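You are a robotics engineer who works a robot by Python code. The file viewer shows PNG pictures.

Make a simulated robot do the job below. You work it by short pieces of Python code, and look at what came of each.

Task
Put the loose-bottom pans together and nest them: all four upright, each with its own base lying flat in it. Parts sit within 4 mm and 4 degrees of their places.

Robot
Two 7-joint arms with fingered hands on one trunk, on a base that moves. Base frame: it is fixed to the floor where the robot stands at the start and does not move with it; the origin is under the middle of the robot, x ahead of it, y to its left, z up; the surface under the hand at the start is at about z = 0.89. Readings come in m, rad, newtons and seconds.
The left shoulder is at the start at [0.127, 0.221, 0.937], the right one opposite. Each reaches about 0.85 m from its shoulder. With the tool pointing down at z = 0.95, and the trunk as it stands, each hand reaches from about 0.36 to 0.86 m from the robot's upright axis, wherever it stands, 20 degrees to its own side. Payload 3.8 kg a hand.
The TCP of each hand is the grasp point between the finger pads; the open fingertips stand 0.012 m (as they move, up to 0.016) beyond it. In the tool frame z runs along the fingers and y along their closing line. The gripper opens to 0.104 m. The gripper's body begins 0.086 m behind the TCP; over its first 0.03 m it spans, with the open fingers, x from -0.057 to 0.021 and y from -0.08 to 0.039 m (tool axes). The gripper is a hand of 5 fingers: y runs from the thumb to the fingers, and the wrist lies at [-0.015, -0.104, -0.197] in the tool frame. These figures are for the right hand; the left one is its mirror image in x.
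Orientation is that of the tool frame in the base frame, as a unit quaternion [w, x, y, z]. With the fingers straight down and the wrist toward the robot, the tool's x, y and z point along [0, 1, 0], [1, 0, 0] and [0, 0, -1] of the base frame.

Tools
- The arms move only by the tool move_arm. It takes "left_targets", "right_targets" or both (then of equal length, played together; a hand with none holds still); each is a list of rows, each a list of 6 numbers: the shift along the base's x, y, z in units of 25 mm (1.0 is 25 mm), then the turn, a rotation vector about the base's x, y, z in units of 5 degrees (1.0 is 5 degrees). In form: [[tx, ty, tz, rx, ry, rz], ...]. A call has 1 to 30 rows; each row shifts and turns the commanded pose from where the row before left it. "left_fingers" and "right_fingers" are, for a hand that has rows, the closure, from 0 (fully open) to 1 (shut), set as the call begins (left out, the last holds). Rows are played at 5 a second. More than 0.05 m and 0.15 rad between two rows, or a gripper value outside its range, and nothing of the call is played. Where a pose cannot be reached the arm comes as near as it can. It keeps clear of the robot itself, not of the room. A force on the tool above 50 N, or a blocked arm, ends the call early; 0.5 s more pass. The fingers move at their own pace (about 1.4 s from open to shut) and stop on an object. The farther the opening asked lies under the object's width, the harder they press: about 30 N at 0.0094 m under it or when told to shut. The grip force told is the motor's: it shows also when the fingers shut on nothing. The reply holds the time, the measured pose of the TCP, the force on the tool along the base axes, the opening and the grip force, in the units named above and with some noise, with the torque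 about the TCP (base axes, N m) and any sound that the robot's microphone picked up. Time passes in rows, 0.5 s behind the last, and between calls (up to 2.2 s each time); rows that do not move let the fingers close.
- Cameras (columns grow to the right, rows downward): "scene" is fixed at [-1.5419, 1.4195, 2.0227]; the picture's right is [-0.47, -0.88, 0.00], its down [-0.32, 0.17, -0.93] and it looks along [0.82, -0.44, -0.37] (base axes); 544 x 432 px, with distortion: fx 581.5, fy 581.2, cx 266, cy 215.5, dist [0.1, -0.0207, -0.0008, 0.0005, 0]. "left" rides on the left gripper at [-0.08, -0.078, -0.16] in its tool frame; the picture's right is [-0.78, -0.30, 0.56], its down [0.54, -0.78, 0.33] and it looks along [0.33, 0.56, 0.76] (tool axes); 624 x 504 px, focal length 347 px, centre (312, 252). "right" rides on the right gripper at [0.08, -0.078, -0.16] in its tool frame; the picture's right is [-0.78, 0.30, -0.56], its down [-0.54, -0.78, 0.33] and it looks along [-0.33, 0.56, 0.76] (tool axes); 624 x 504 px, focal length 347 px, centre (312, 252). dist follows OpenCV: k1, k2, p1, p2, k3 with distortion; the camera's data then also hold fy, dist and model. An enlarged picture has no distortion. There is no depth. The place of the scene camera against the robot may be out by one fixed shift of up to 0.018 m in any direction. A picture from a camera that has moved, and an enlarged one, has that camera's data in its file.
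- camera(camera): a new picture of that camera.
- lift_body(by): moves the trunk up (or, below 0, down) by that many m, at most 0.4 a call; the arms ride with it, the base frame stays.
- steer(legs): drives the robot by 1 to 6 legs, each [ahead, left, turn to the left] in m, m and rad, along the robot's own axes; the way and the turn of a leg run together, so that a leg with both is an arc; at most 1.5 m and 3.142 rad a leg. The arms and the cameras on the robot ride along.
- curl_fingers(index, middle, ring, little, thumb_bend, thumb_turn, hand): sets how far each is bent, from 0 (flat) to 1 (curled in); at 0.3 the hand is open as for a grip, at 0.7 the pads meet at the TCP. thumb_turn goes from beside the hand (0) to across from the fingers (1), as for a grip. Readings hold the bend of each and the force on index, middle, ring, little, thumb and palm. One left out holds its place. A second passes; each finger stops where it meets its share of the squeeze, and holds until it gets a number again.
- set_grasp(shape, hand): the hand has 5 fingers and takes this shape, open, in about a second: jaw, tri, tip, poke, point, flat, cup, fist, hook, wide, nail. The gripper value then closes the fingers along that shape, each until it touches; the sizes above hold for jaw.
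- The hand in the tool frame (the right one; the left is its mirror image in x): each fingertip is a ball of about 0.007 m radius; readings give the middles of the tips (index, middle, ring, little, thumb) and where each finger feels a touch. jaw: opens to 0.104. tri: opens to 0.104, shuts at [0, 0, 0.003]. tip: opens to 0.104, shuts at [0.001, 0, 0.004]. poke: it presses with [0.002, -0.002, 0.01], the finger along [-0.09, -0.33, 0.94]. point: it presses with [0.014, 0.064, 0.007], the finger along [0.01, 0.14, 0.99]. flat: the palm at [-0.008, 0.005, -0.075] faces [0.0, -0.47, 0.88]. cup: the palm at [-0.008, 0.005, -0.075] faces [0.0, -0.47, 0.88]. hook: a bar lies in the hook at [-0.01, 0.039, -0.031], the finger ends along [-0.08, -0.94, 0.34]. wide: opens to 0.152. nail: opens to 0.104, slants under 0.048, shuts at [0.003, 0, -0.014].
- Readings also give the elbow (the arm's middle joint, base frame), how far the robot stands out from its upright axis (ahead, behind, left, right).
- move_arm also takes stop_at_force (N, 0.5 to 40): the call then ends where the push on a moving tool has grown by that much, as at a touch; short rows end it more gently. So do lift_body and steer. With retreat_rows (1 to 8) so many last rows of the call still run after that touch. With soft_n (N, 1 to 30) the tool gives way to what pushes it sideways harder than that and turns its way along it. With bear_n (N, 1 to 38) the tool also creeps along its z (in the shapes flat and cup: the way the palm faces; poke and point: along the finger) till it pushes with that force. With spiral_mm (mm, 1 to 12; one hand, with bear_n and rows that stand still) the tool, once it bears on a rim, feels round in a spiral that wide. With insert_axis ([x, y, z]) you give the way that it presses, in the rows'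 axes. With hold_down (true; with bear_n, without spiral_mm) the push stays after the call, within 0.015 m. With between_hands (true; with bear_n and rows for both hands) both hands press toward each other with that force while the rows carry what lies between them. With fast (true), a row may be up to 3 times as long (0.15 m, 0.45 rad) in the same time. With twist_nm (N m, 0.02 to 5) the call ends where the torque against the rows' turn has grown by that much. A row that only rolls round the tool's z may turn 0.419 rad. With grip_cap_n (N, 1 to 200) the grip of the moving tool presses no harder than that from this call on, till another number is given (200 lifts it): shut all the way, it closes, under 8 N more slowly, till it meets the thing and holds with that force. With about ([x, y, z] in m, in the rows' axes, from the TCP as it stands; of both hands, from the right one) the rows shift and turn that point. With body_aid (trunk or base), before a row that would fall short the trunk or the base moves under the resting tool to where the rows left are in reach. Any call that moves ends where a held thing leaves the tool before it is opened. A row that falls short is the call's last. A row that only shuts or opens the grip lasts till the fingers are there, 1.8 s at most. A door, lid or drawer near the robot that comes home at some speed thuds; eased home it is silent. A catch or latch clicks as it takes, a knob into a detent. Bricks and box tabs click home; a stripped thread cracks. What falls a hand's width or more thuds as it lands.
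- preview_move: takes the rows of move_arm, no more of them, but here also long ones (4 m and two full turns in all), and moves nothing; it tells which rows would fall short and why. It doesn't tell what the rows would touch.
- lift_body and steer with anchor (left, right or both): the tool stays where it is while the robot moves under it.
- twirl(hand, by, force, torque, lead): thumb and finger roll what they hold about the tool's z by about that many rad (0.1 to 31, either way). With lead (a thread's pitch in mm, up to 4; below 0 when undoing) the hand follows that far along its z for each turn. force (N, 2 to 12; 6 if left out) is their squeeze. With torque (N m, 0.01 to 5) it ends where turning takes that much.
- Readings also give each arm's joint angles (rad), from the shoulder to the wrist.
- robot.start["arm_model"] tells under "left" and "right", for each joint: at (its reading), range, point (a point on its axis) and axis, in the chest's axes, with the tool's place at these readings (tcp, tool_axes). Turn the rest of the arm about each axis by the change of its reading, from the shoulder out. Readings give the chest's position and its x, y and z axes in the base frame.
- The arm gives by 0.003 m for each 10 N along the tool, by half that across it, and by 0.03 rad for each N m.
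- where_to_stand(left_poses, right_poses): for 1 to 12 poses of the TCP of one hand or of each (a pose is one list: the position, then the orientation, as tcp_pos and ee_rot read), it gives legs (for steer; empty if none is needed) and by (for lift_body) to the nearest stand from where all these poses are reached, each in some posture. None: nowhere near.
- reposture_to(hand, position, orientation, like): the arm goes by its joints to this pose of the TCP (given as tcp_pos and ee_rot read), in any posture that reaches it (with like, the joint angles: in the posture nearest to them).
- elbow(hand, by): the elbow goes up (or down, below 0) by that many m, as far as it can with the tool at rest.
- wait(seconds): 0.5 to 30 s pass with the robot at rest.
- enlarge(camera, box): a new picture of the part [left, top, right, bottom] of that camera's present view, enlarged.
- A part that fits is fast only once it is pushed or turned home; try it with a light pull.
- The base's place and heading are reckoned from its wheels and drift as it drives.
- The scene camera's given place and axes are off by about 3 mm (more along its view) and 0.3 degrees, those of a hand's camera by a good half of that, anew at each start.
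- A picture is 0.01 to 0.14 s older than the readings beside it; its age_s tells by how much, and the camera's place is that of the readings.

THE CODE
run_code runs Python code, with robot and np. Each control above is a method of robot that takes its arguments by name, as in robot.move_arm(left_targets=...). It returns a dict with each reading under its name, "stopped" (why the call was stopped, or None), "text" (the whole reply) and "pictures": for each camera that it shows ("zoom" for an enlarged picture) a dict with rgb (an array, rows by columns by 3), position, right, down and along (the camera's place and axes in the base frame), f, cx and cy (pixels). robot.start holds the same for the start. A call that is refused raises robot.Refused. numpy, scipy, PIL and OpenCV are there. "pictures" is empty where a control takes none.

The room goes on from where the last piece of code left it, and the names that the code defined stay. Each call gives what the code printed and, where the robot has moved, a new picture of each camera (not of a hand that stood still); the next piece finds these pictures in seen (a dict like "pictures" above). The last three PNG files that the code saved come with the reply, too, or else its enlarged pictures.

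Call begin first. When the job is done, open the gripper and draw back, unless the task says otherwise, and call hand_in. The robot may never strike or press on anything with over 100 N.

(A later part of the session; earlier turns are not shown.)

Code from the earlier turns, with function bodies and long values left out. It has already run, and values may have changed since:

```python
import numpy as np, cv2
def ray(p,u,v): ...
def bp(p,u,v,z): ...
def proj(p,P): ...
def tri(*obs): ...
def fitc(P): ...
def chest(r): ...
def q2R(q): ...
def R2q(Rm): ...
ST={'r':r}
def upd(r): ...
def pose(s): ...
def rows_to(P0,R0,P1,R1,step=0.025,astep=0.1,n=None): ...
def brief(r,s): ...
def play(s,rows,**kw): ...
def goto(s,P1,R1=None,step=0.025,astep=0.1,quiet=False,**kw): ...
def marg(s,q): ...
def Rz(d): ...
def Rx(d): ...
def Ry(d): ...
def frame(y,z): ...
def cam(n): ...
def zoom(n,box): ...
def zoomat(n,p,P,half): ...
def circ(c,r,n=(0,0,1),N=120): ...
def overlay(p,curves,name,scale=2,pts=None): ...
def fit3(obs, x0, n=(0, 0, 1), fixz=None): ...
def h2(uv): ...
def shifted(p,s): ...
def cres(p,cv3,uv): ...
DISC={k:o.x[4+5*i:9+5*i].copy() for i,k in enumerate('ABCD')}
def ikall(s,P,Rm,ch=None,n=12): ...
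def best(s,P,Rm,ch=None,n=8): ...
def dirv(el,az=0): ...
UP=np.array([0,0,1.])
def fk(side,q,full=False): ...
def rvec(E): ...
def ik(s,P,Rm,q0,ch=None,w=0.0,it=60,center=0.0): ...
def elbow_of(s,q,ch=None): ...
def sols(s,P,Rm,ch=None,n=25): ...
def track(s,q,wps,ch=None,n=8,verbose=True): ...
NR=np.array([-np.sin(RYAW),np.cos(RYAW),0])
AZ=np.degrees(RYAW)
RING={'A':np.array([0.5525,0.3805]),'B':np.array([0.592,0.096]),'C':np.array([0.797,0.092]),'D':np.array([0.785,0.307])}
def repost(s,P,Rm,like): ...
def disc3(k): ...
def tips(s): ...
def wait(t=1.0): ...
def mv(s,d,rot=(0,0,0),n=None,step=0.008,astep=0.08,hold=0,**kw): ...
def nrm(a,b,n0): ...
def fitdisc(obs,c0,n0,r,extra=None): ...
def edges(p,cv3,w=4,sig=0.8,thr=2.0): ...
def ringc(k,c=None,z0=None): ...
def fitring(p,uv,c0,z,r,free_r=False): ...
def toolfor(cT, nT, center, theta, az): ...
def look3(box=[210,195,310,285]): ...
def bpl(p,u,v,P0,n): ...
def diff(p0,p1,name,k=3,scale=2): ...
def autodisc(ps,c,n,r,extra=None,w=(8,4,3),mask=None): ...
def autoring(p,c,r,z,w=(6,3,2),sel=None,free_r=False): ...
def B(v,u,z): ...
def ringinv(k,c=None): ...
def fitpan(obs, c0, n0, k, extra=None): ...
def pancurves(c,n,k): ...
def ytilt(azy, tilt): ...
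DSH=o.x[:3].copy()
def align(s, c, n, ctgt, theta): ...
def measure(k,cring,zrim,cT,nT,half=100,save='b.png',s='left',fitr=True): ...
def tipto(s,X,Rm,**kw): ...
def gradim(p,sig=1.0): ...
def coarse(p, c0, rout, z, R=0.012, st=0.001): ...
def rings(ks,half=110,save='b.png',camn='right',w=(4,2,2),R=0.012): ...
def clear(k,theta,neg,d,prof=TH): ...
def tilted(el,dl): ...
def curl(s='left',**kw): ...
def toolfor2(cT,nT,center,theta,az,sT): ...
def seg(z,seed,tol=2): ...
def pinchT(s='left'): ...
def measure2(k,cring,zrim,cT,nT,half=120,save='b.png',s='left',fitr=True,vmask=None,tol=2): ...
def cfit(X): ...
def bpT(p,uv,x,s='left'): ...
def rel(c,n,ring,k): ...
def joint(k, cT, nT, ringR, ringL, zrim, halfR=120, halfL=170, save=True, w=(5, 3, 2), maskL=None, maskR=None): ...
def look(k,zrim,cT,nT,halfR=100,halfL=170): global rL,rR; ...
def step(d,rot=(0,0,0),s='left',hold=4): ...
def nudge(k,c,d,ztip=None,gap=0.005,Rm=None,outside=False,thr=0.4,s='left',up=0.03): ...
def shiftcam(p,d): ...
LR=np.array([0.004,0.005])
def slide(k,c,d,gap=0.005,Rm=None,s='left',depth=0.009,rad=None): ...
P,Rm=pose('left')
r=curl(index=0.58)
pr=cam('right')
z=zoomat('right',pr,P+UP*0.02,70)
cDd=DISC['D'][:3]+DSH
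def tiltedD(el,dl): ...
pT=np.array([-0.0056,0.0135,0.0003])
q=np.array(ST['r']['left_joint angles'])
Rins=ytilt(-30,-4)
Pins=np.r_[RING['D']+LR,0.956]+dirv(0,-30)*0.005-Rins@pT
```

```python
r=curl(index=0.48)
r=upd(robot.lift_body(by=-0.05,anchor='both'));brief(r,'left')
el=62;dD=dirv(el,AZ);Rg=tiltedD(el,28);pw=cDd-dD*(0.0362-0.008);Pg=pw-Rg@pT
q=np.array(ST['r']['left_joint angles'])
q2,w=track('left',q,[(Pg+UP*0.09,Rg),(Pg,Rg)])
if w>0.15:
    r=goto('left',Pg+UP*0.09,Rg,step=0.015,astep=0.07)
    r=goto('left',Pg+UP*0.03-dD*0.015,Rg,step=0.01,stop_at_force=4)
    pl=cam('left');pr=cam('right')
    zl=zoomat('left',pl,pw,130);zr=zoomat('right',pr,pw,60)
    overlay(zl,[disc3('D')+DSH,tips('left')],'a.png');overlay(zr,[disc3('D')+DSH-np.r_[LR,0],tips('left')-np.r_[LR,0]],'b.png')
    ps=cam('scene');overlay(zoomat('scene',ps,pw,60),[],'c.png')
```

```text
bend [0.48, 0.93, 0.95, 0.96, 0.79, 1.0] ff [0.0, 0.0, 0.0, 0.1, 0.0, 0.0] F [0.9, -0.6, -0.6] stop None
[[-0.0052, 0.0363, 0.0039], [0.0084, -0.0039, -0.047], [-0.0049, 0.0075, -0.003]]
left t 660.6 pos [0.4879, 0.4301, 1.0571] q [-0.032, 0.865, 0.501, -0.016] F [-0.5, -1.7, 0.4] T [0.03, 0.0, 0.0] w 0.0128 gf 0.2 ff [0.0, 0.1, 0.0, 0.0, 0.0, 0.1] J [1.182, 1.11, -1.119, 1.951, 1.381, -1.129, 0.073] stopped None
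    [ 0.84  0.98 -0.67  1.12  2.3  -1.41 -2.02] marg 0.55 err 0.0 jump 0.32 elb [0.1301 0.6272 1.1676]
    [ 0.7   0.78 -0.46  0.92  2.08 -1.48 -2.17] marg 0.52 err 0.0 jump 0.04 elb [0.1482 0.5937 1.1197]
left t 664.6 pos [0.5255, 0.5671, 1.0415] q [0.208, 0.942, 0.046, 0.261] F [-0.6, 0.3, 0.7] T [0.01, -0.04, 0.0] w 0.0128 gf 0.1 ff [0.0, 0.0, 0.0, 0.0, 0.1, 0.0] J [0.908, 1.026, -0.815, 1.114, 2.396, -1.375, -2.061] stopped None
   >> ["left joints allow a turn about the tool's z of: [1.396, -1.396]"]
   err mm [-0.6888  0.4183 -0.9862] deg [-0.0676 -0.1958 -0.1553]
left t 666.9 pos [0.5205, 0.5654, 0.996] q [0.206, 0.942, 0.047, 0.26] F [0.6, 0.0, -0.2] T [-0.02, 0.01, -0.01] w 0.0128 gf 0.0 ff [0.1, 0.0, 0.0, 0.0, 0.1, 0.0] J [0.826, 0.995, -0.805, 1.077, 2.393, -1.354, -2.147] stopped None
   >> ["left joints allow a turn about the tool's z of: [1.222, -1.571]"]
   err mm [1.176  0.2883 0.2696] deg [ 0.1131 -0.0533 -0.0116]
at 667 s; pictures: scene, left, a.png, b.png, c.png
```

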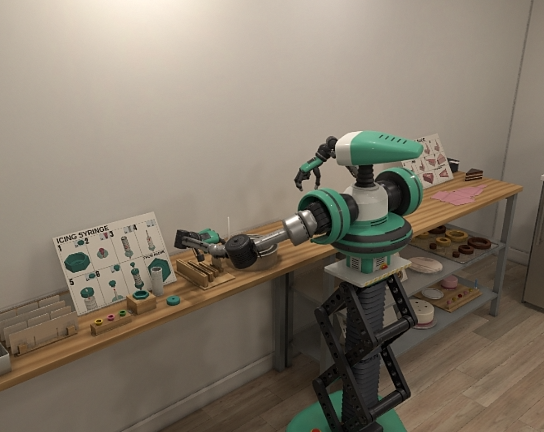

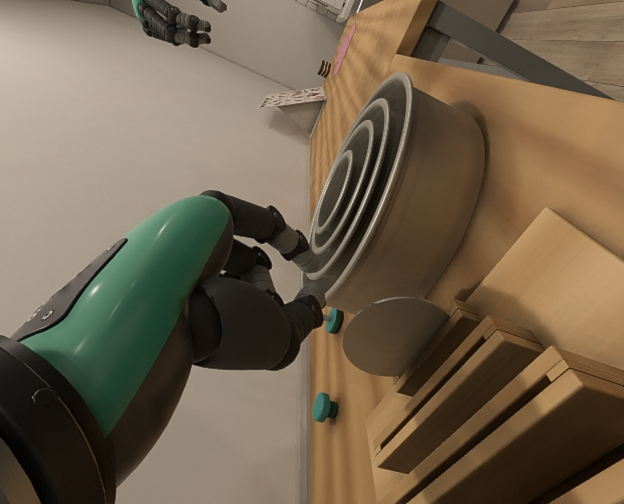

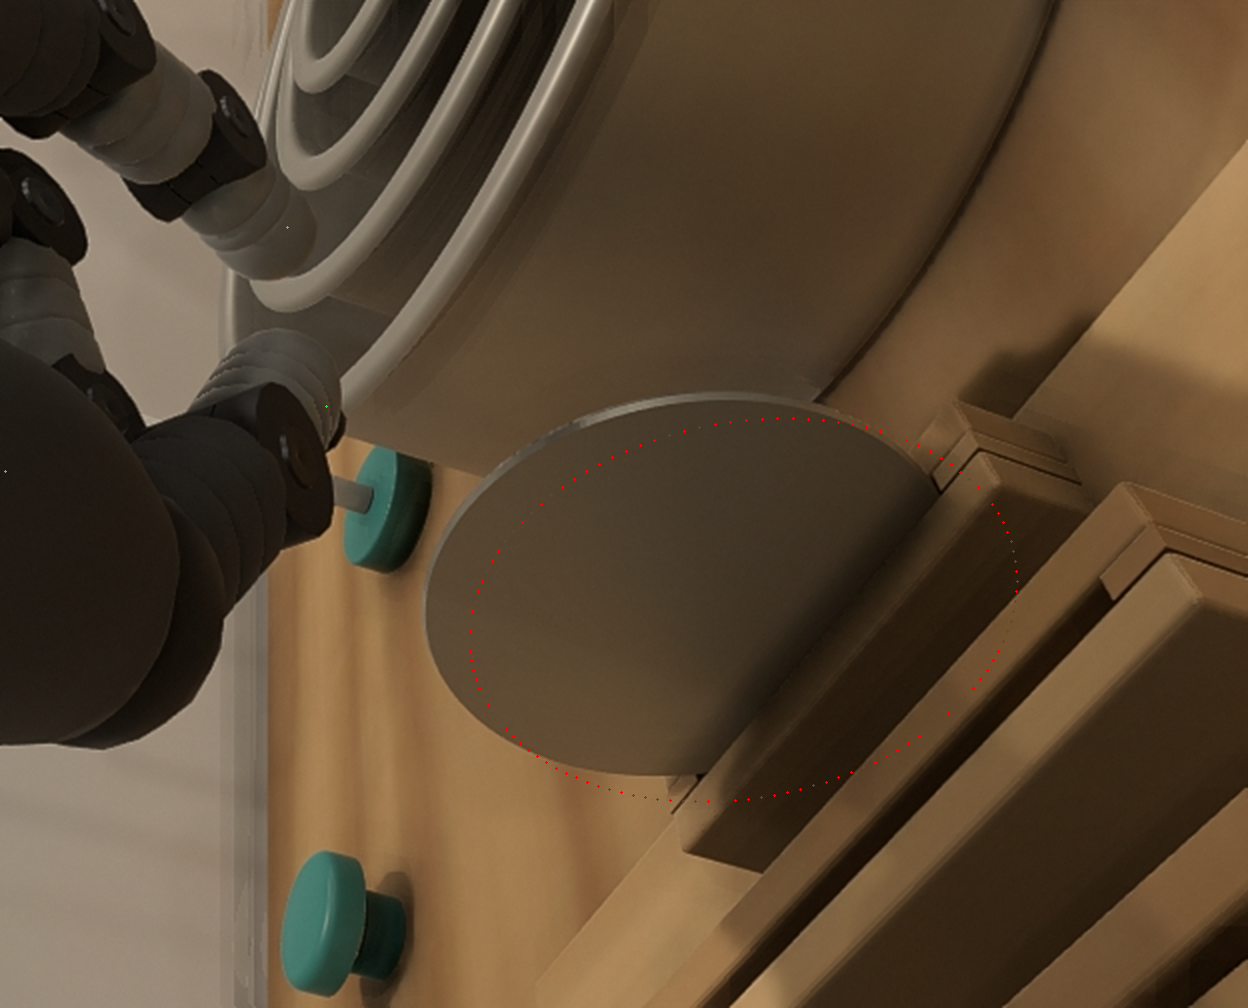

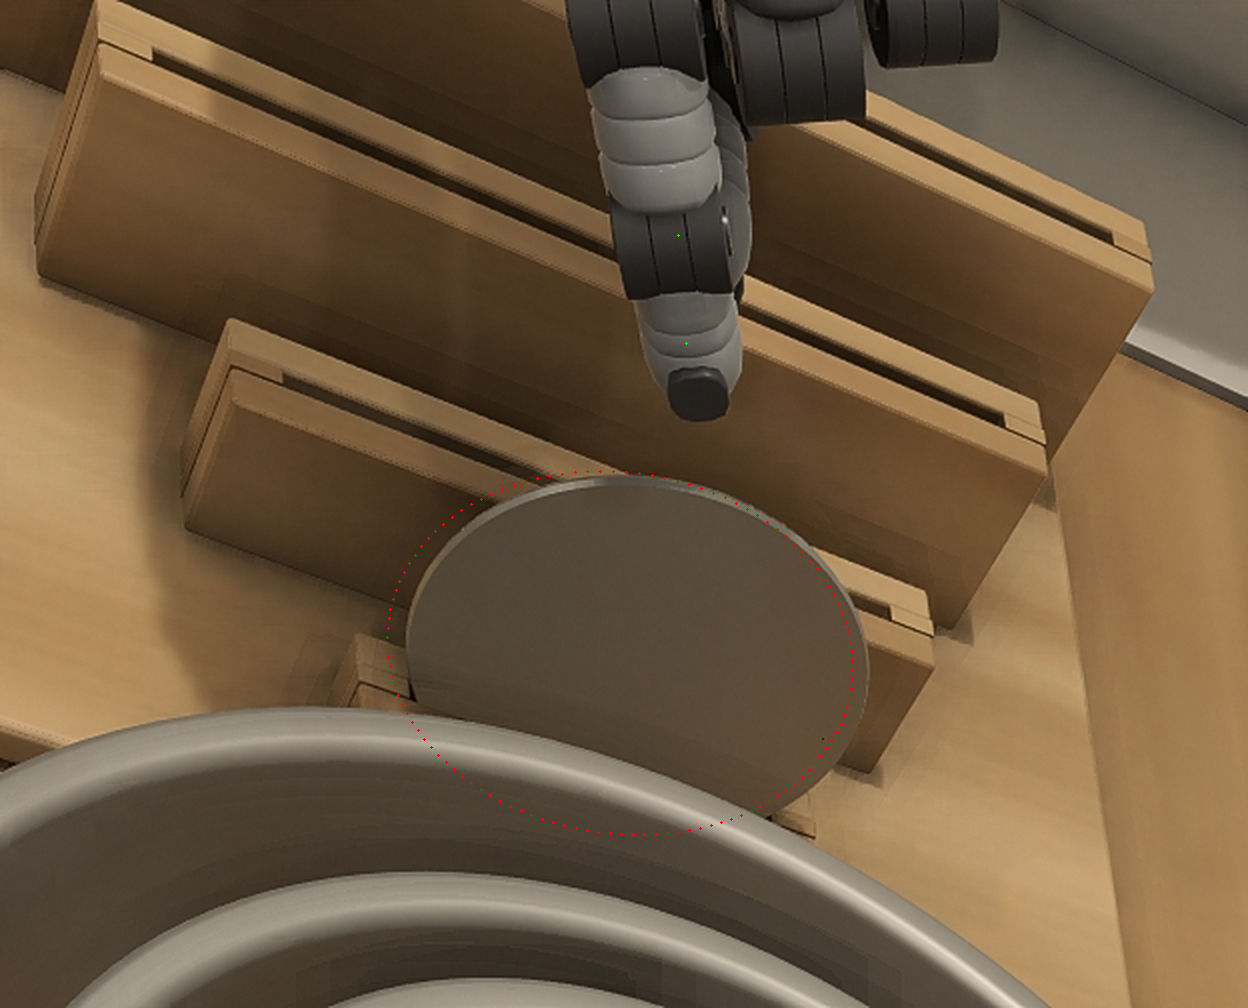

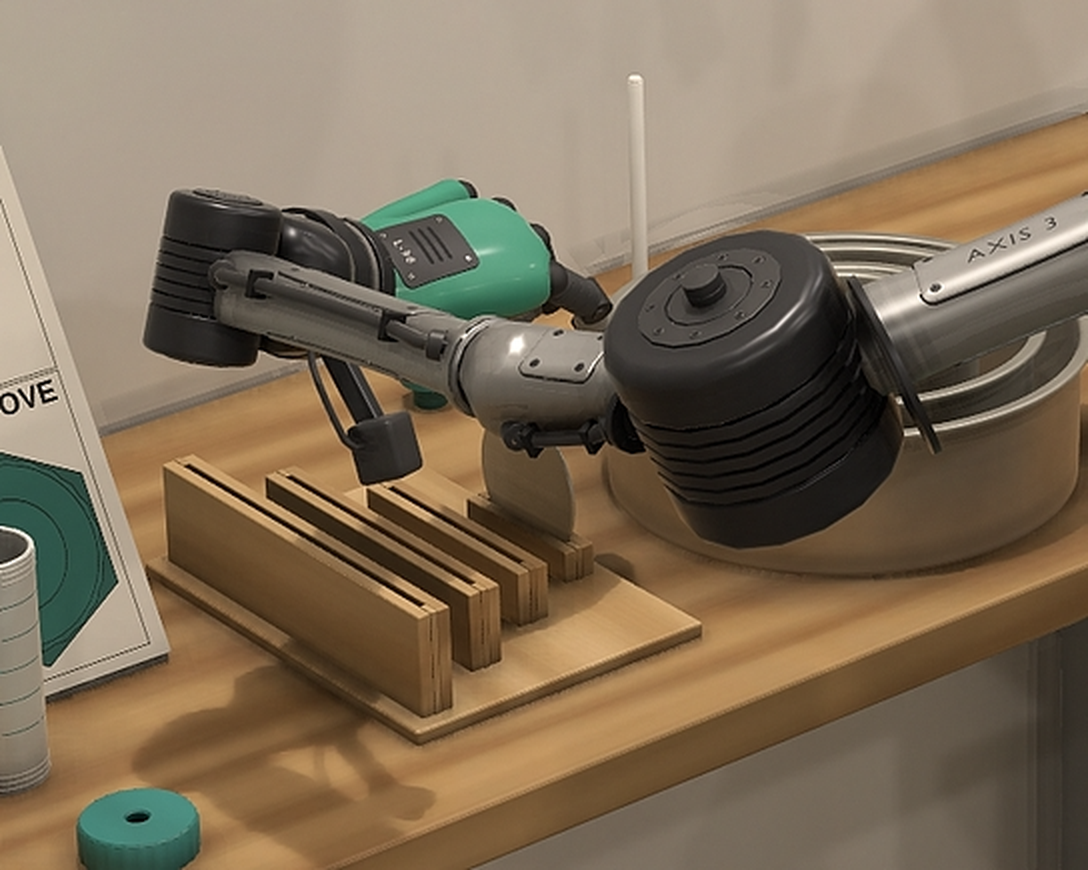

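```python
uvl=h2([(930,478),(870,428),(800,402),(720,396),(640,406),(560,435),(490,480),(445,535),(426,605),(445,680),(510,740),(600,772),(680,775)])
uvr=h2([(412,690),(408,620),(435,555),(495,505),(560,483),(630,478),(720,497),(800,548),(852,610),(868,680),(850,745),(790,805)])
tp=tips('left');print(tp)
for lr in ((0.004,0.004,0.001),(0.002,0.003,0.0)):
    c,n,res=fitdisc([(zl,uvl),(shiftcam(zr,np.array(lr)),uvr)],cDd,NR,0.0362);print(c,n,np.round(res,1),c-cDd)
c1,n1,res=fitdisc([(zl,uvl)],cDd,NR,0.0362,extra=lambda c,n:list((n-NR)*300));print(c1,n1,c1-cDd,np.round(res,1))
print(proj(zl,tp[[0,4]])*2, proj(shiftcam(zr,np.array([0.004,0.004,0.001])),tp[[0,4]])*2)
P,Rm=pose('left');print('cam',zl['position'],'rib top z',[bp(zr,*h2([(100,50)])[0],zz) for zz in (0.94,)])
```

```text
[[0.5173 0.5299 1.0055]
 [0.5039 0.5877 1.035 ]
 [0.514  0.5974 1.0475]
 [0.5195 0.6017 1.0579]
 [0.5146 0.5587 0.9991]]
[0.5366 0.5527 0.9348] [-0.2053  0.9779  0.0401] [ 1.1  0.3 -0.1  0.1  0.1  0.2 -0.1 -0.4 -0.7 -1.2 -0.8 -0.3  0.6  0.8 -0.2 -0.2  0.1  0.1  0.1 -0.1 -1.1 -1.1 -1.2 -0.7  0.3] [ 0.0024 -0.0034  0.0045]
[0.5353 0.5533 0.9339] [-0.1879  0.9788  0.0817] [ 1.9  0.6  0.1  0.1  0.1  0.1 -0.4 -1.2 -2.1 -2.8 -2.2 -0.8  0.9  2.8  0.8 -0.  -0.1 -0.   0.1 -0.1 -1.4 -1.8 -2.3 -1.2  0.9] [ 0.0011 -0.0028  0.0036]
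[0.5384 0.5515 0.9349] [-0.223   0.9748  0.    ] [ 0.0043 -0.0046  0.0046] [ 0.1 -0.  -0.1  0.   0.   0.1 -0.1 -0.1  0.2  0.   0.1 -0.2 -0.  -0.  -0.   0. ]
[[286.0405 226.2706]
 [325.0076 405.4561]] [[683.8293 343.1459]
 [676.0066 235.2065]]
cam [0.3708 0.68   1.0528] rib top z [array([0.4351, 0.6032, 0.94  ])]
at 667 s; pictures: none, as the robot has not moved
```

```python
cDd=np.array([0.5365,0.553,0.932]);pw=cDd-dD*(0.0362-0.0085)
tT=np.array([-0.0049,0.0075,-0.003])
Pg=pw+NR*0.0075-Rg@tT
r=goto('left',Pg+NR*0.006-dD*0.025,Rg,step=0.008)
r=goto('left',Pg+NR*0.006,Rg,step=0.004,stop_at_force=3)
def see(c=None,half=120):
    pl=cam('left');pr=cam('right');zl=zoomat('left',pl,pw,half);zr=zoomat('right',pr,pw,55)
    cv=circ(cDd,0.0362,NR)
    overlay(zl,[cv,tips('left')],'a.png');overlay(shiftcam(zr,np.array([0.004,0.004,0.0])),[cv,tips('left')],'b.png')
    print((tips('left')[[0,4]]-cDd)@NR, np.linalg.norm(np.cross(tips('left')[[0,4]]-cDd,NR),axis=1));return zl,zr
zl,zr=see()
```

```text
left t 667.8 pos [0.5154, 0.5671, 0.9748] q [0.21, 0.942, 0.048, 0.257] F [0.9, -0.9, -0.5] T [0.0, 0.01, -0.01] w 0.0128 gf 0.1 ff [0.1, 0.0, 0.0, 0.0, 0.0, 0.0] J [0.792, 0.976, -0.798, 1.04, 2.396, -1.363, -2.19] stopped None
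   >> ["left joints allow a turn about the tool's z of: [1.222, -1.745]"]
   err mm [ 0.1493 -0.2372 -0.5841] deg [-0.3649  0.2725 -0.0938]
left t 669.6 pos [0.5267, 0.5702, 0.9541] q [0.206, 0.942, 0.047, 0.261] F [0.0, -0.3, 0.1] T [0.02, -0.02, 0.03] w 0.0128 gf 0.0 ff [0.1, 0.0, 0.0, 0.0, 0.1, 0.1] J [0.826, 0.894, -0.808, 0.904, 2.356, -1.398, -2.246] stopped None
   >> ["left joints allow a turn about the tool's z of: [1.047, -1.745]"]
   err mm [0.0079 0.2462 0.7896] deg [ 0.1185 -0.1613  0.0121]
[-0.0149  0.0137] [0.0357 0.0283]
at 670 s; pictures: scene, left, a.png, b.png
```

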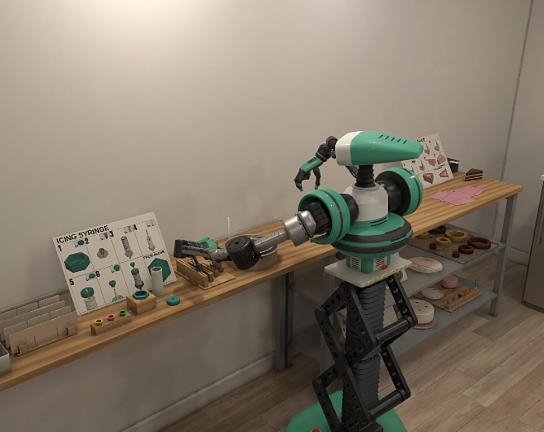

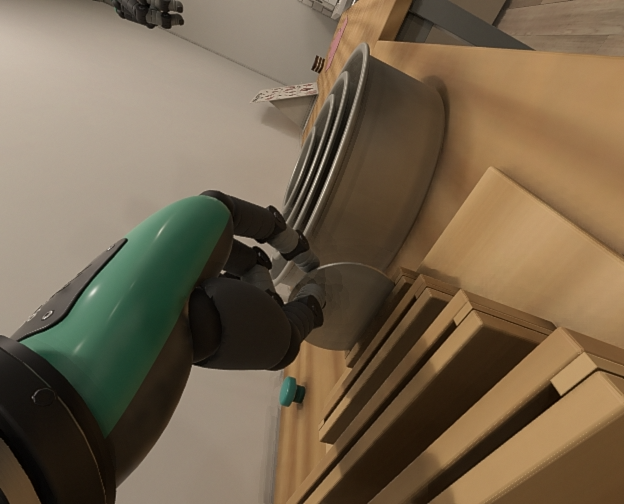

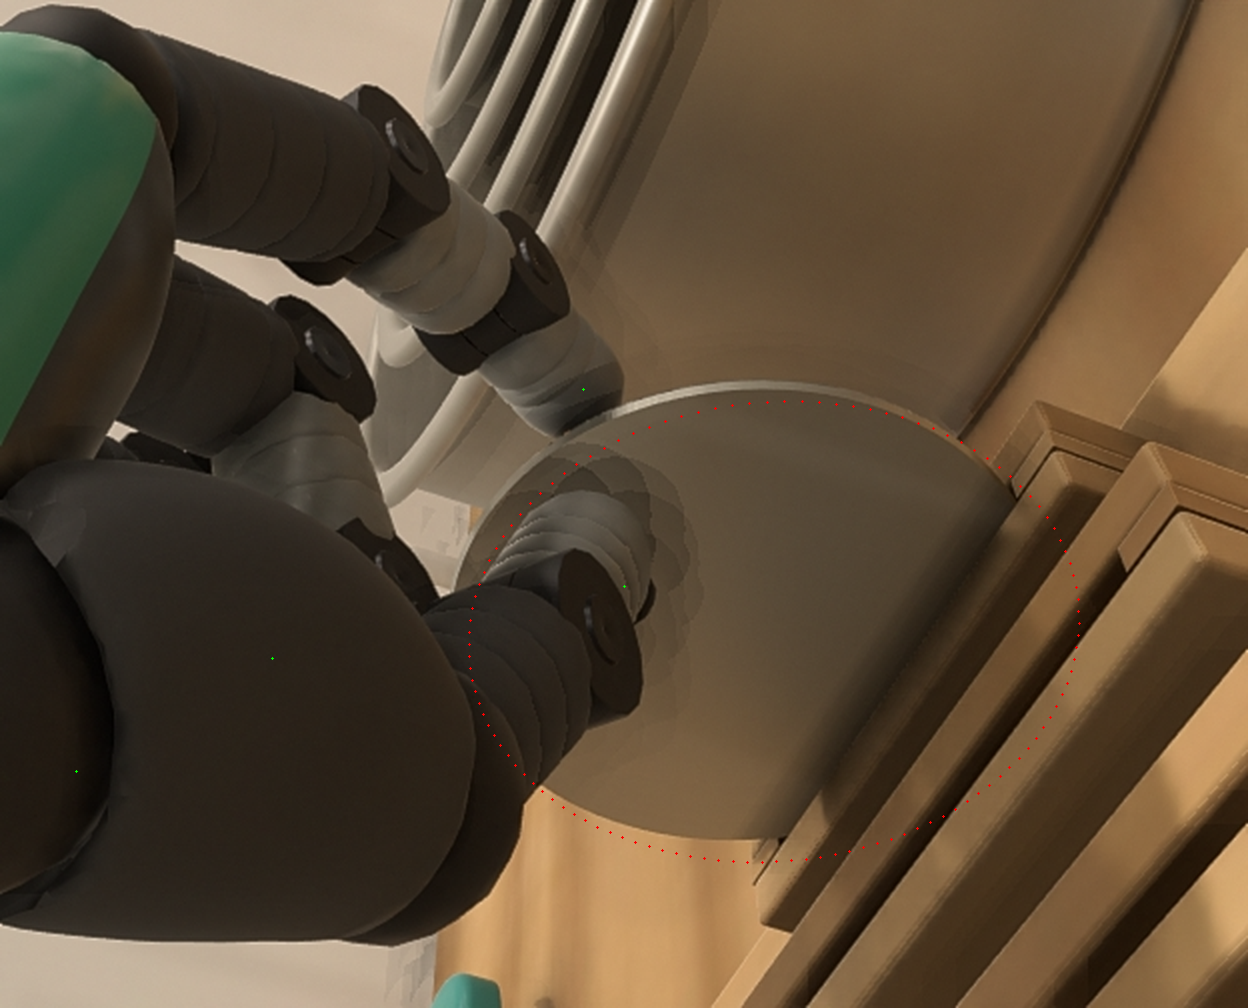

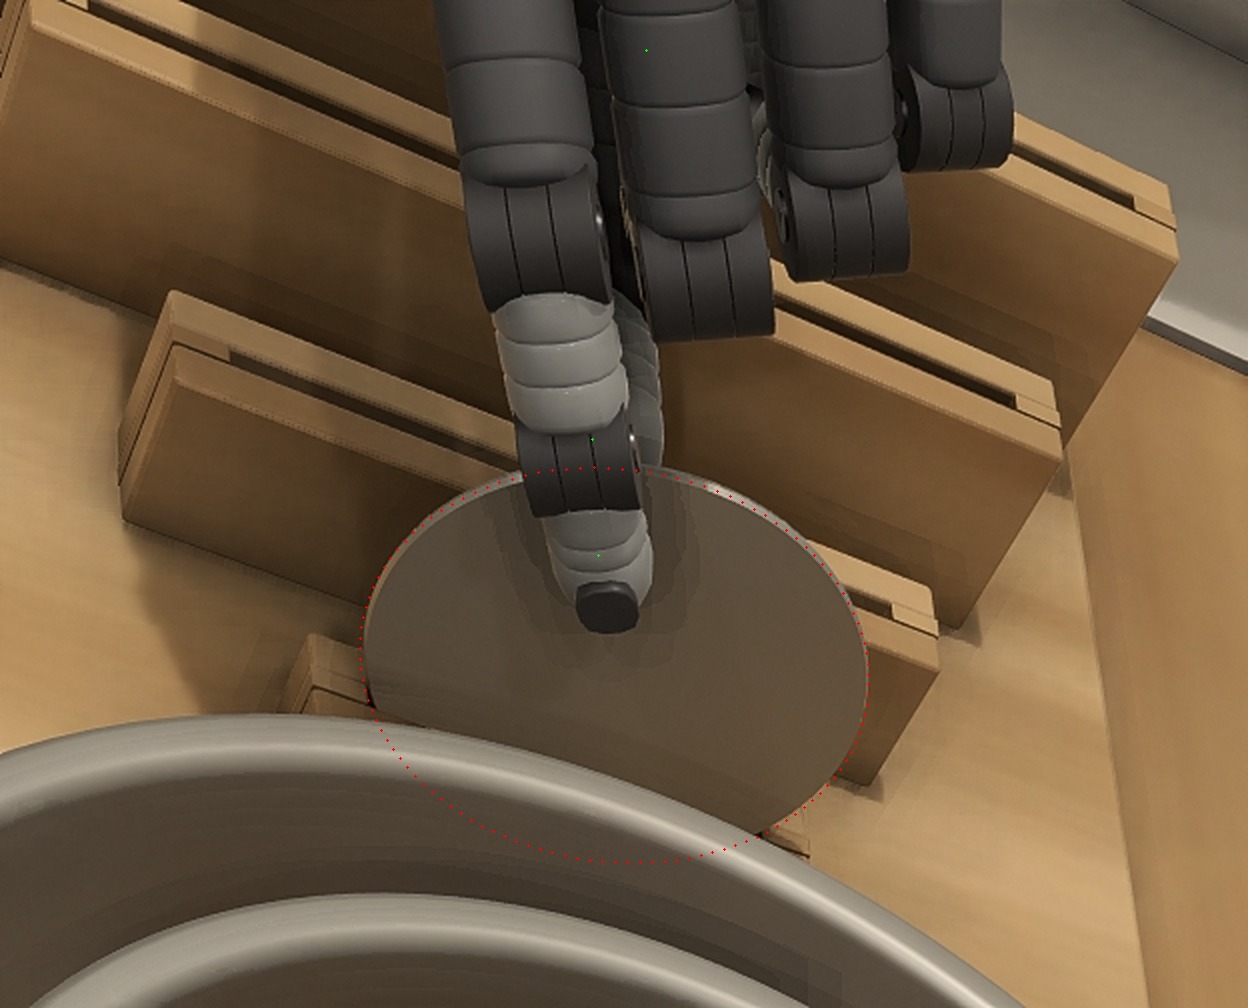

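```python
r=mv('left',-NR*0.006+dD*0.001,n=3,hold=1)
for b in (0.56,0.59,0.61,0.625,0.64):
    r=curl(index=b)
    if r['left_finger forces'][4]>3.5:break
print(r['left_touch'])
t=np.array(r['left_fingertips']);dd=t[0]-t[4];print('neg',np.degrees(np.arctan2(dd[2],dd[1])),'roll',np.degrees(np.arctan2(dd[0],np.hypot(dd[1],dd[2]))),np.linalg.norm(dd))
zl,zr=see()
```

```text
left t 670.5 pos [0.5275, 0.5639, 0.9523] q [0.206, 0.943, 0.046, 0.259] F [-0.9, 1.1, 0.3] T [-0.01, -0.01, 0.03] w 0.0128 gf 0.0 ff [0.0, 0.0, 0.0, 0.1, 0.1, 0.0] J [0.845, 0.913, -0.867, 0.937, 2.4, -1.363, -2.246] stopped None
   >> ["left joints allow a turn about the tool's z of: [1.222, -1.745]"]
bend [0.56, 0.93, 0.95, 0.96, 0.79, 1.0] ff [0.0, 0.0, 0.1, 0.0, 0.0, 0.0] F [-0.4, 1.0, 0.9] stop None
[[-0.006, 0.0258, 0.0048], [0.0084, -0.0039, -0.047], [-0.0049, 0.0075, -0.003]]
bend [0.6, 0.93, 0.95, 0.96, 0.78, 1.0] ff [1.1, 0.0, 0.0, 0.0, 1.0, 0.1] F [-0.1, 0.2, -0.2] stop None
[[-0.0052, 0.02, 0.0024], [0.0084, -0.0039, -0.047], [-0.0028, 0.0068, -0.0029]]
bend [0.62, 0.93, 0.95, 0.96, 0.76, 1.0] ff [0.6, 0.0, 0.0, 0.0, 0.7, 0.1] F [0.3, 0.2, 0.3] stop None
[[-0.0054, 0.0197, 0.0033], [0.0084, -0.0039, -0.047], [-0.0042, 0.0067, -0.0051]]
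bend [0.55, 0.93, 0.95, 0.96, 0.7, 1.0] ff [3.6, 0.0, 0.0, 0.0, 4.8, 0.1] F [0.3, 1.4, 0.4] stop None
[[-0.0016, 0.0242, 0.0042], [0.0084, -0.0032, -0.0467], [-0.0041, 0.0141, -0.004]]
[[-0.0031, 0.0264, -0.0073], None, None, None, [-0.0042, 0.0187, -0.0004]]
neg 39.07249580760982 roll 10.877676484365518 0.01324764129949177
[-0.0105  0.0022] [0.0285 0.0309]
at 676 s; pictures: scene, left, a.png, b.png
```

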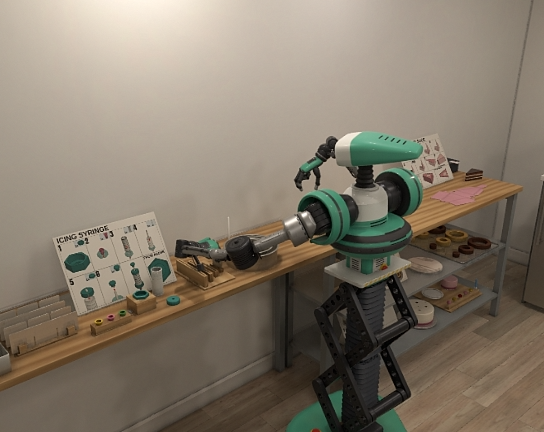

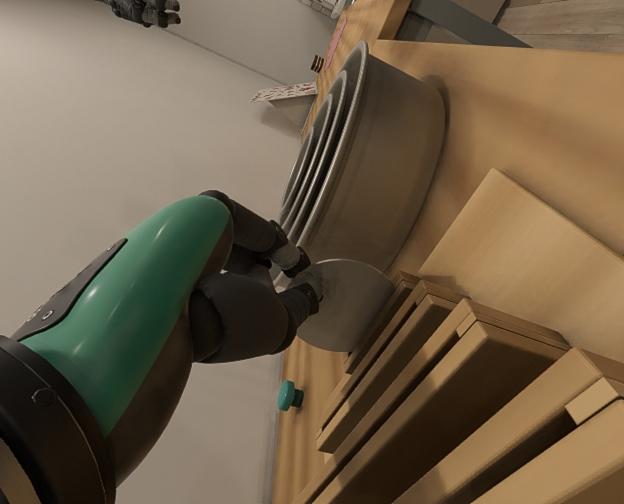

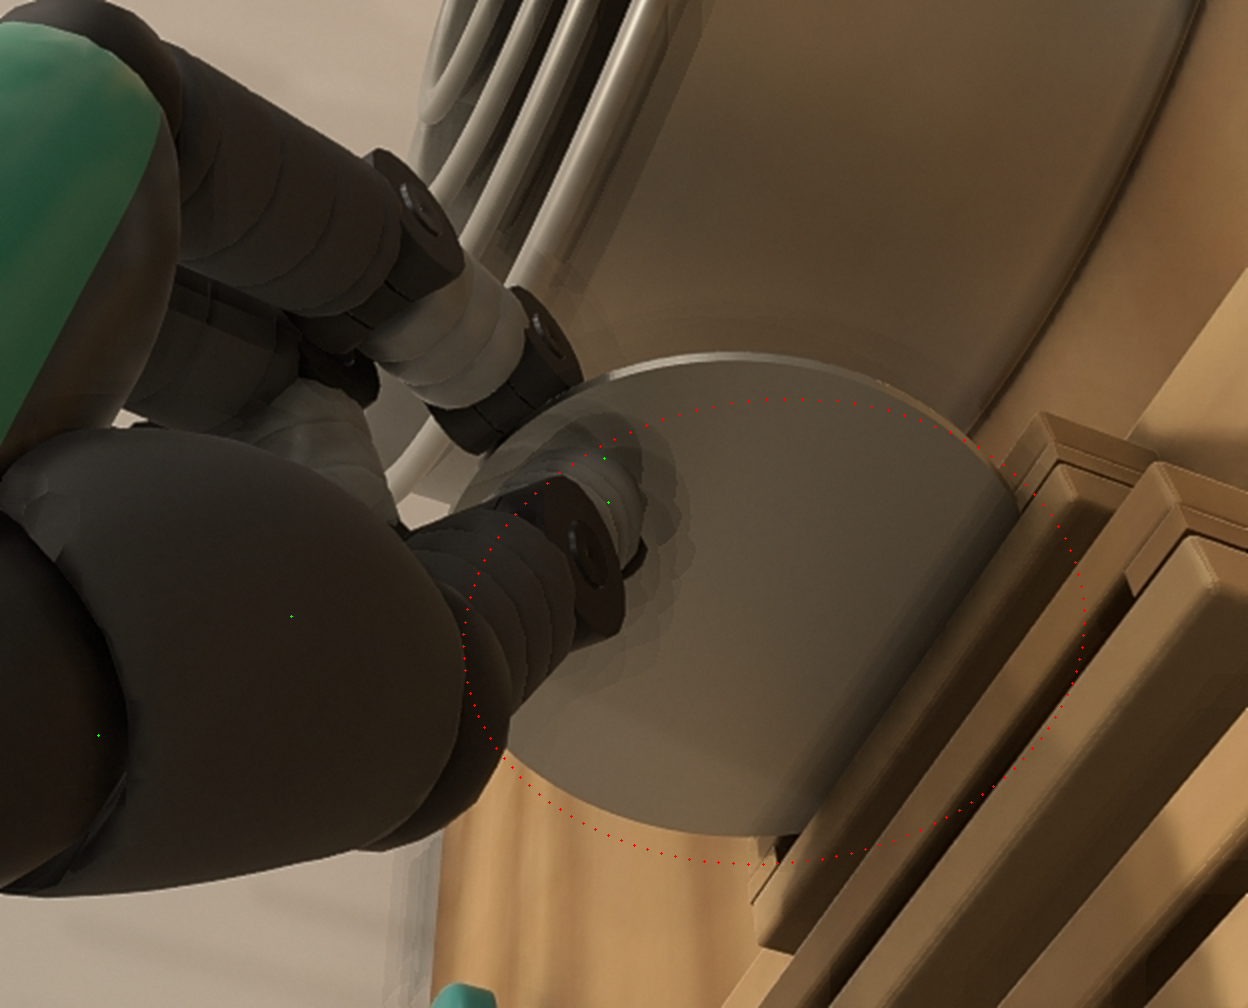

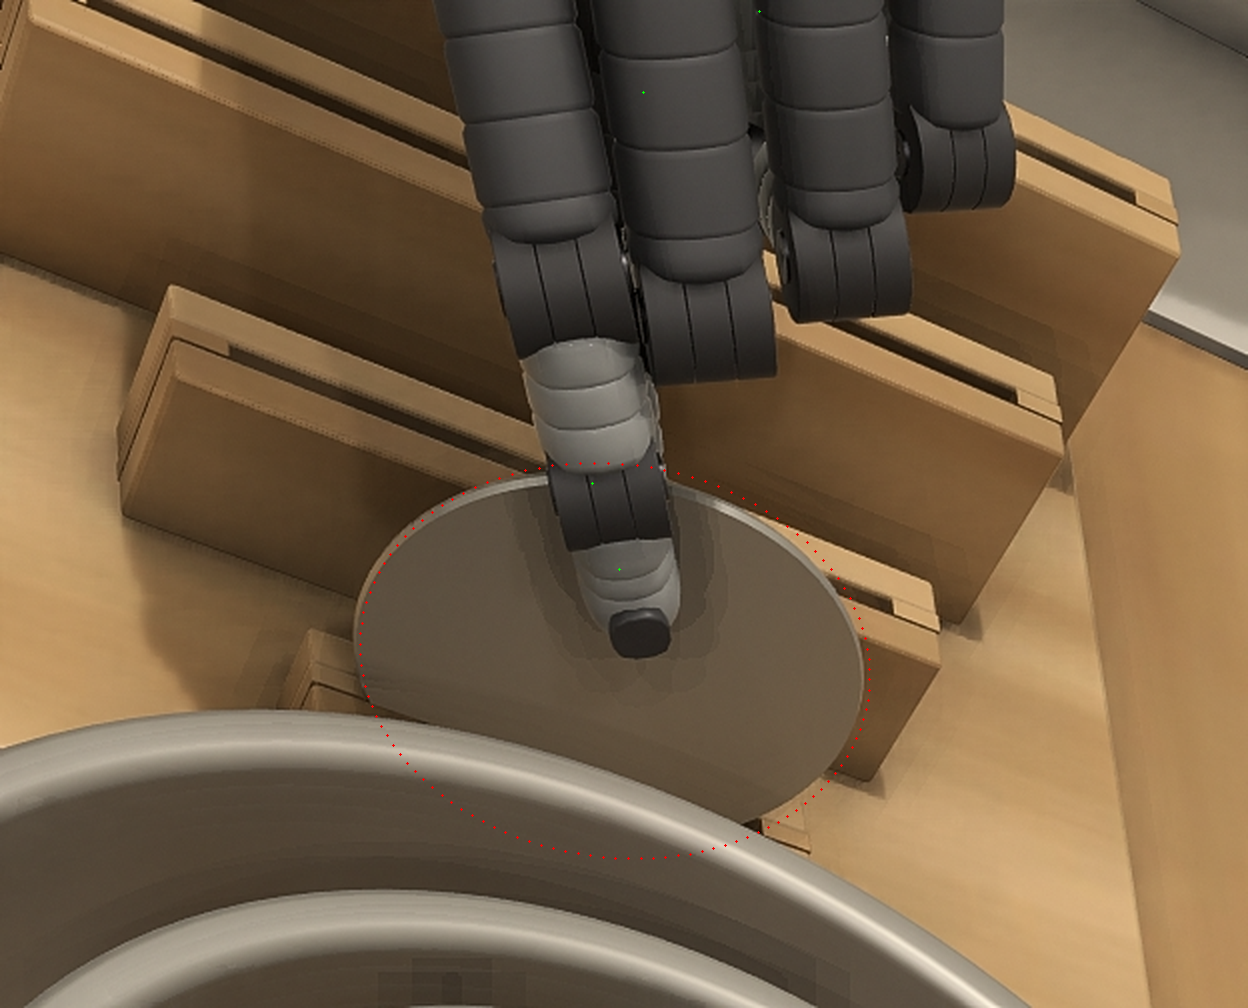

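```python
def fs(r=None):
    r=r or ST['r'];t=np.array(r['left_fingertips']);dd=t[0]-t[4]
    print('  tips',t[[0,4]].tolist(),'ff',r['left_finger forces'][0],r['left_finger forces'][4],'touch',r['left_touch'][0],r['left_touch'][4],'neg',np.degrees(np.arctan2(dd[2],dd[1])).round(1),'roll',np.degrees(np.arctan2(dd[0],np.hypot(dd[1],dd[2]))).round(1))
r=step(NR*0.003);fs()
r=step([0,0,0.002]);fs()
r=mv('left',[0,0,0.008],step=0.002,hold=3);fs()
zl,zr=see()
```

```text
[0.5273, 0.5659, 0.9531] meanF [0.22, 0.78, -0.09] ff [3.6, 0.0, 0.1, 0.0, 4.1, 0.1] None
  tips [[-0.0016, 0.0242, 0.0042], [-0.0041, 0.0141, -0.004]] ff 3.6 4.1 touch [-0.0029, 0.026, -0.0084] [-0.0043, 0.0183, -0.001] neg 39.1 roll 10.9
[0.5271, 0.5655, 0.9559] meanF [0.01, 0.83, -0.41] ff [3.7, 0.0, 0.0, 0.0, 4.0, 0.0] None
  tips [[-0.0016, 0.0242, 0.0042], [-0.0041, 0.0141, -0.004]] ff 3.7 4.0 touch [-0.0032, 0.0264, -0.0083] [-0.0033, 0.0185, -0.0007] neg 39.1 roll 10.9
left t 679.2 pos [0.5271, 0.5668, 0.9633] q [0.206, 0.942, 0.047, 0.26] F [-0.3, 0.7, 0.1] T [0.02, 0.05, -0.04] w 0.0 gf 4.2 ff [3.9, 0.0, 0.1, 0.1, 4.2, 0.0] J [0.848, 0.93, -0.857, 0.962, 2.396, -1.367, -2.224] stopped None
   >> ["left joints allow a turn about the tool's z of: [1.222, -1.745]"]
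  tips [[-0.0025, 0.026, 0.0052], [-0.0037, 0.0145, -0.0037]] ff 3.9 4.2 touch [-0.0027, 0.0249, -0.0077] [-0.0051, 0.0195, -0.0018] neg 37.7 roll 4.7
[-0.0099  0.0045] [0.0387 0.0409]
at 679 s; pictures: scene, left, a.png, b.png
```

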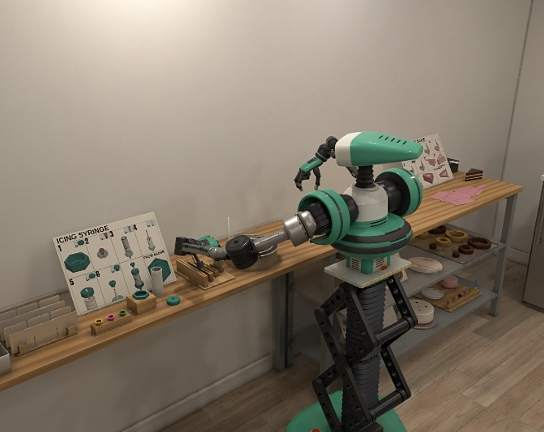

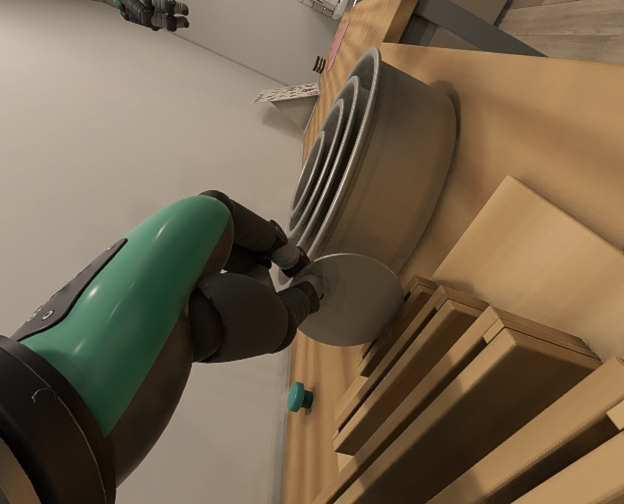

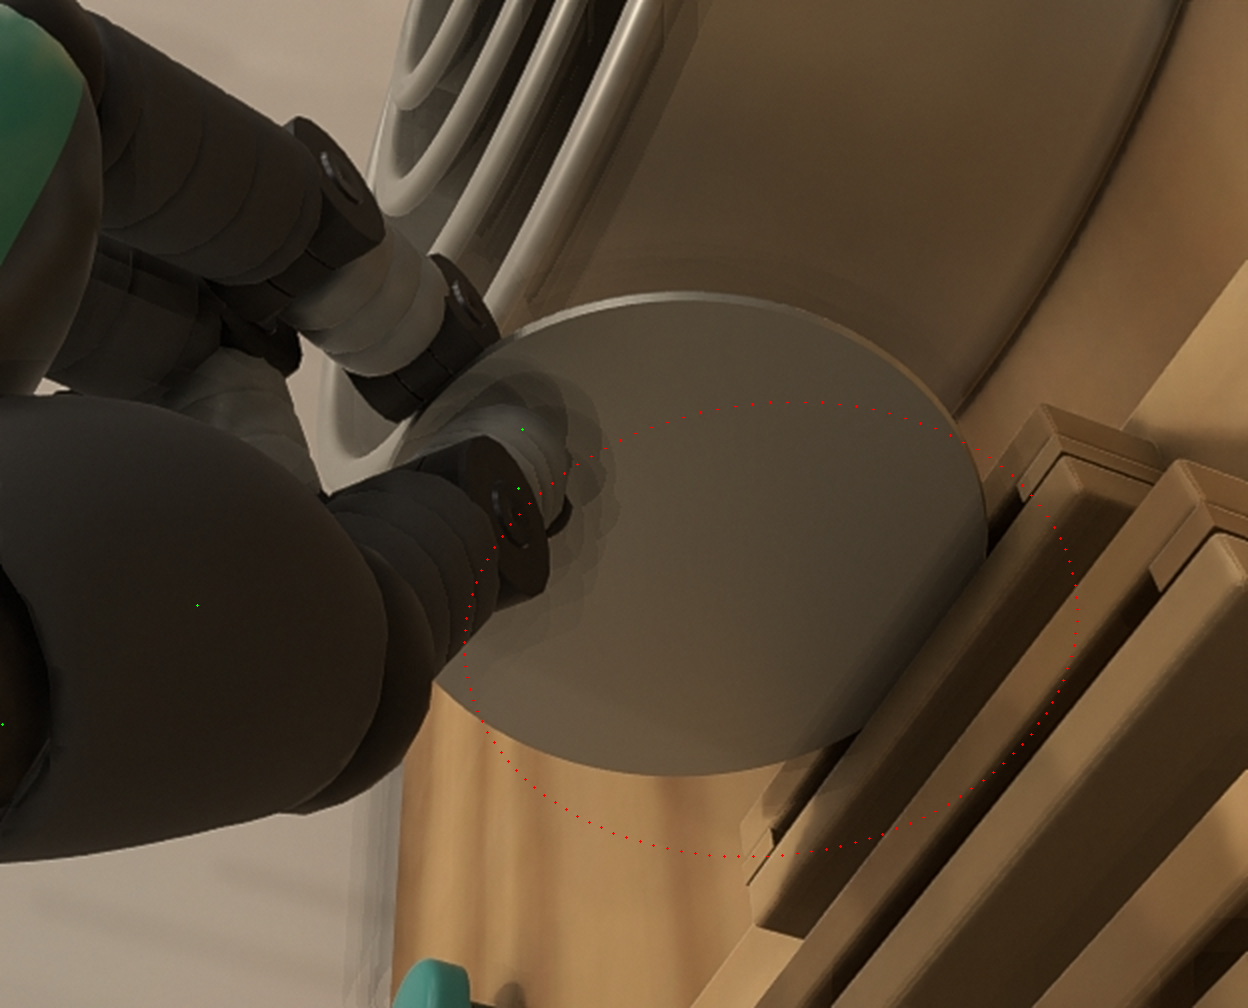

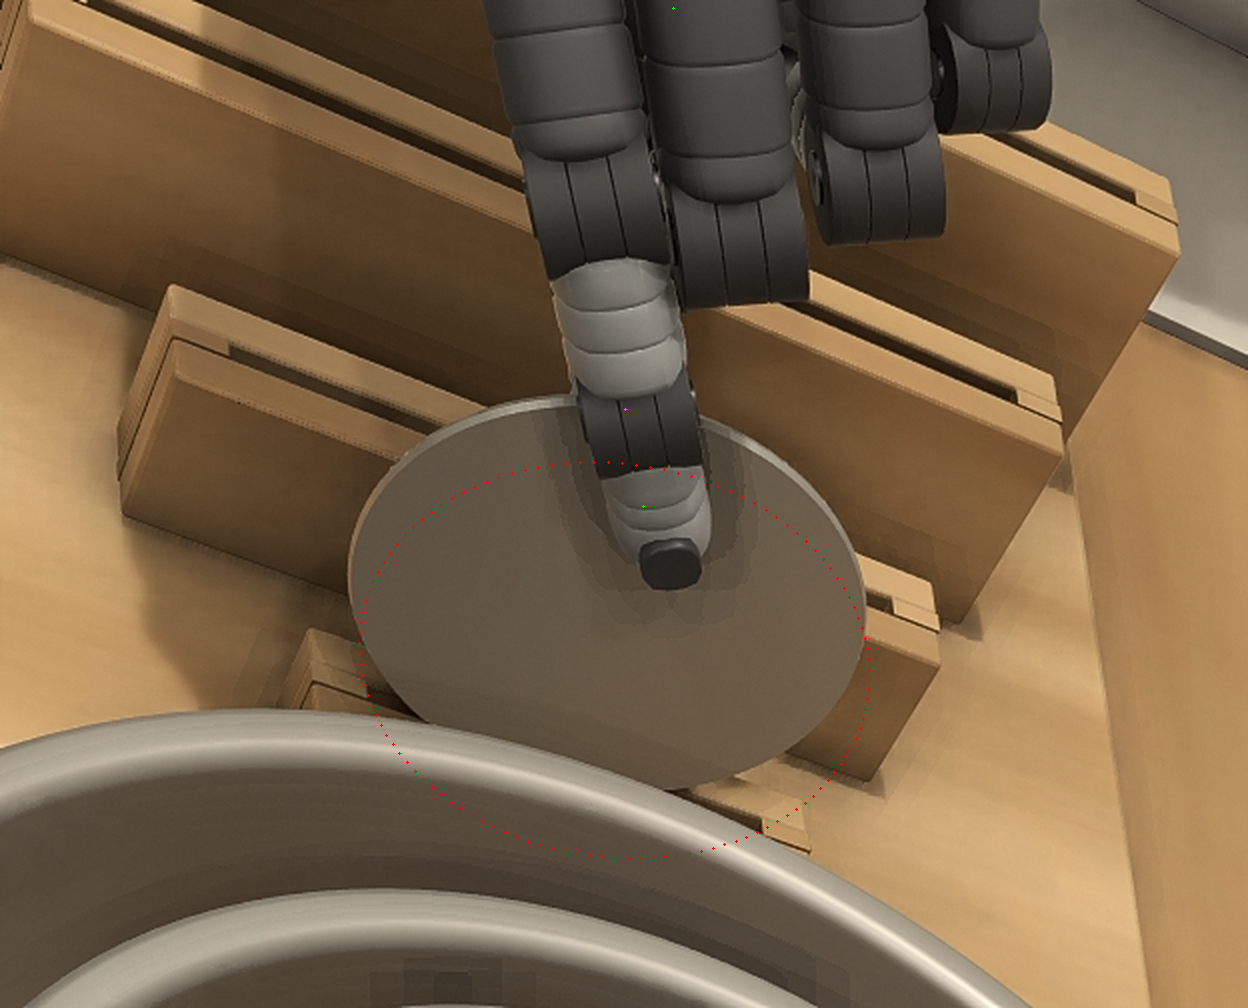

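```python
r=mv('left',[0,0,0.012],step=0.002,hold=3);fs()
r=wait(2.0);fs()
P,Rm=pose('left')
a=np.radians(36);nT=np.array([0,np.cos(a),np.sin(a)]);cT=np.array([-0.003,0.020,0.0005])+0.028*np.array([0,-np.sin(a),np.cos(a)])
pl=cam('left');pr=cam('right');zl=zoomat('left',pl,P+Rm@cT,100);zr=zoomat('right',pr,P+Rm@cT,55)
cv=circ(P+Rm@cT,0.0362,Rm@nT)
overlay(zl,[cv,tips('left')],'a.png');overlay(shiftcam(zr,np.array([0.004,0.004,0.0])),[cv,tips('left')],'b.png')
```

```text
left t 681.1 pos [0.527, 0.567, 0.976] q [0.206, 0.942, 0.047, 0.26] F [0.4, 0.1, -0.5] T [0.0, 0.01, 0.02] w 0.0 gf 2.0 ff [1.8, 0.0, 0.0, 0.1, 1.8, 0.0] J [0.857, 0.946, -0.848, 0.988, 2.395, -1.367, -2.196] stopped None
   >> ["left joints allow a turn about the tool's z of: [1.222, -1.745]"]
  tips [[-0.0046, 0.0218, 0.0038], [-0.004, 0.0127, -0.0056]] ff 1.8 1.8 touch [-0.0048, 0.0196, -0.0006] [-0.0046, 0.0181, -0.0034] neg 45.9 roll -2.6
  tips [[-0.0046, 0.0218, 0.0038], [-0.004, 0.0127, -0.0056]] ff 1.9 1.7 touch [-0.0048, 0.0198, -0.0009] [-0.0043, 0.0179, -0.0027] neg 45.9 roll -2.6
at 683 s; pictures: scene, left, a.png, b.png
```

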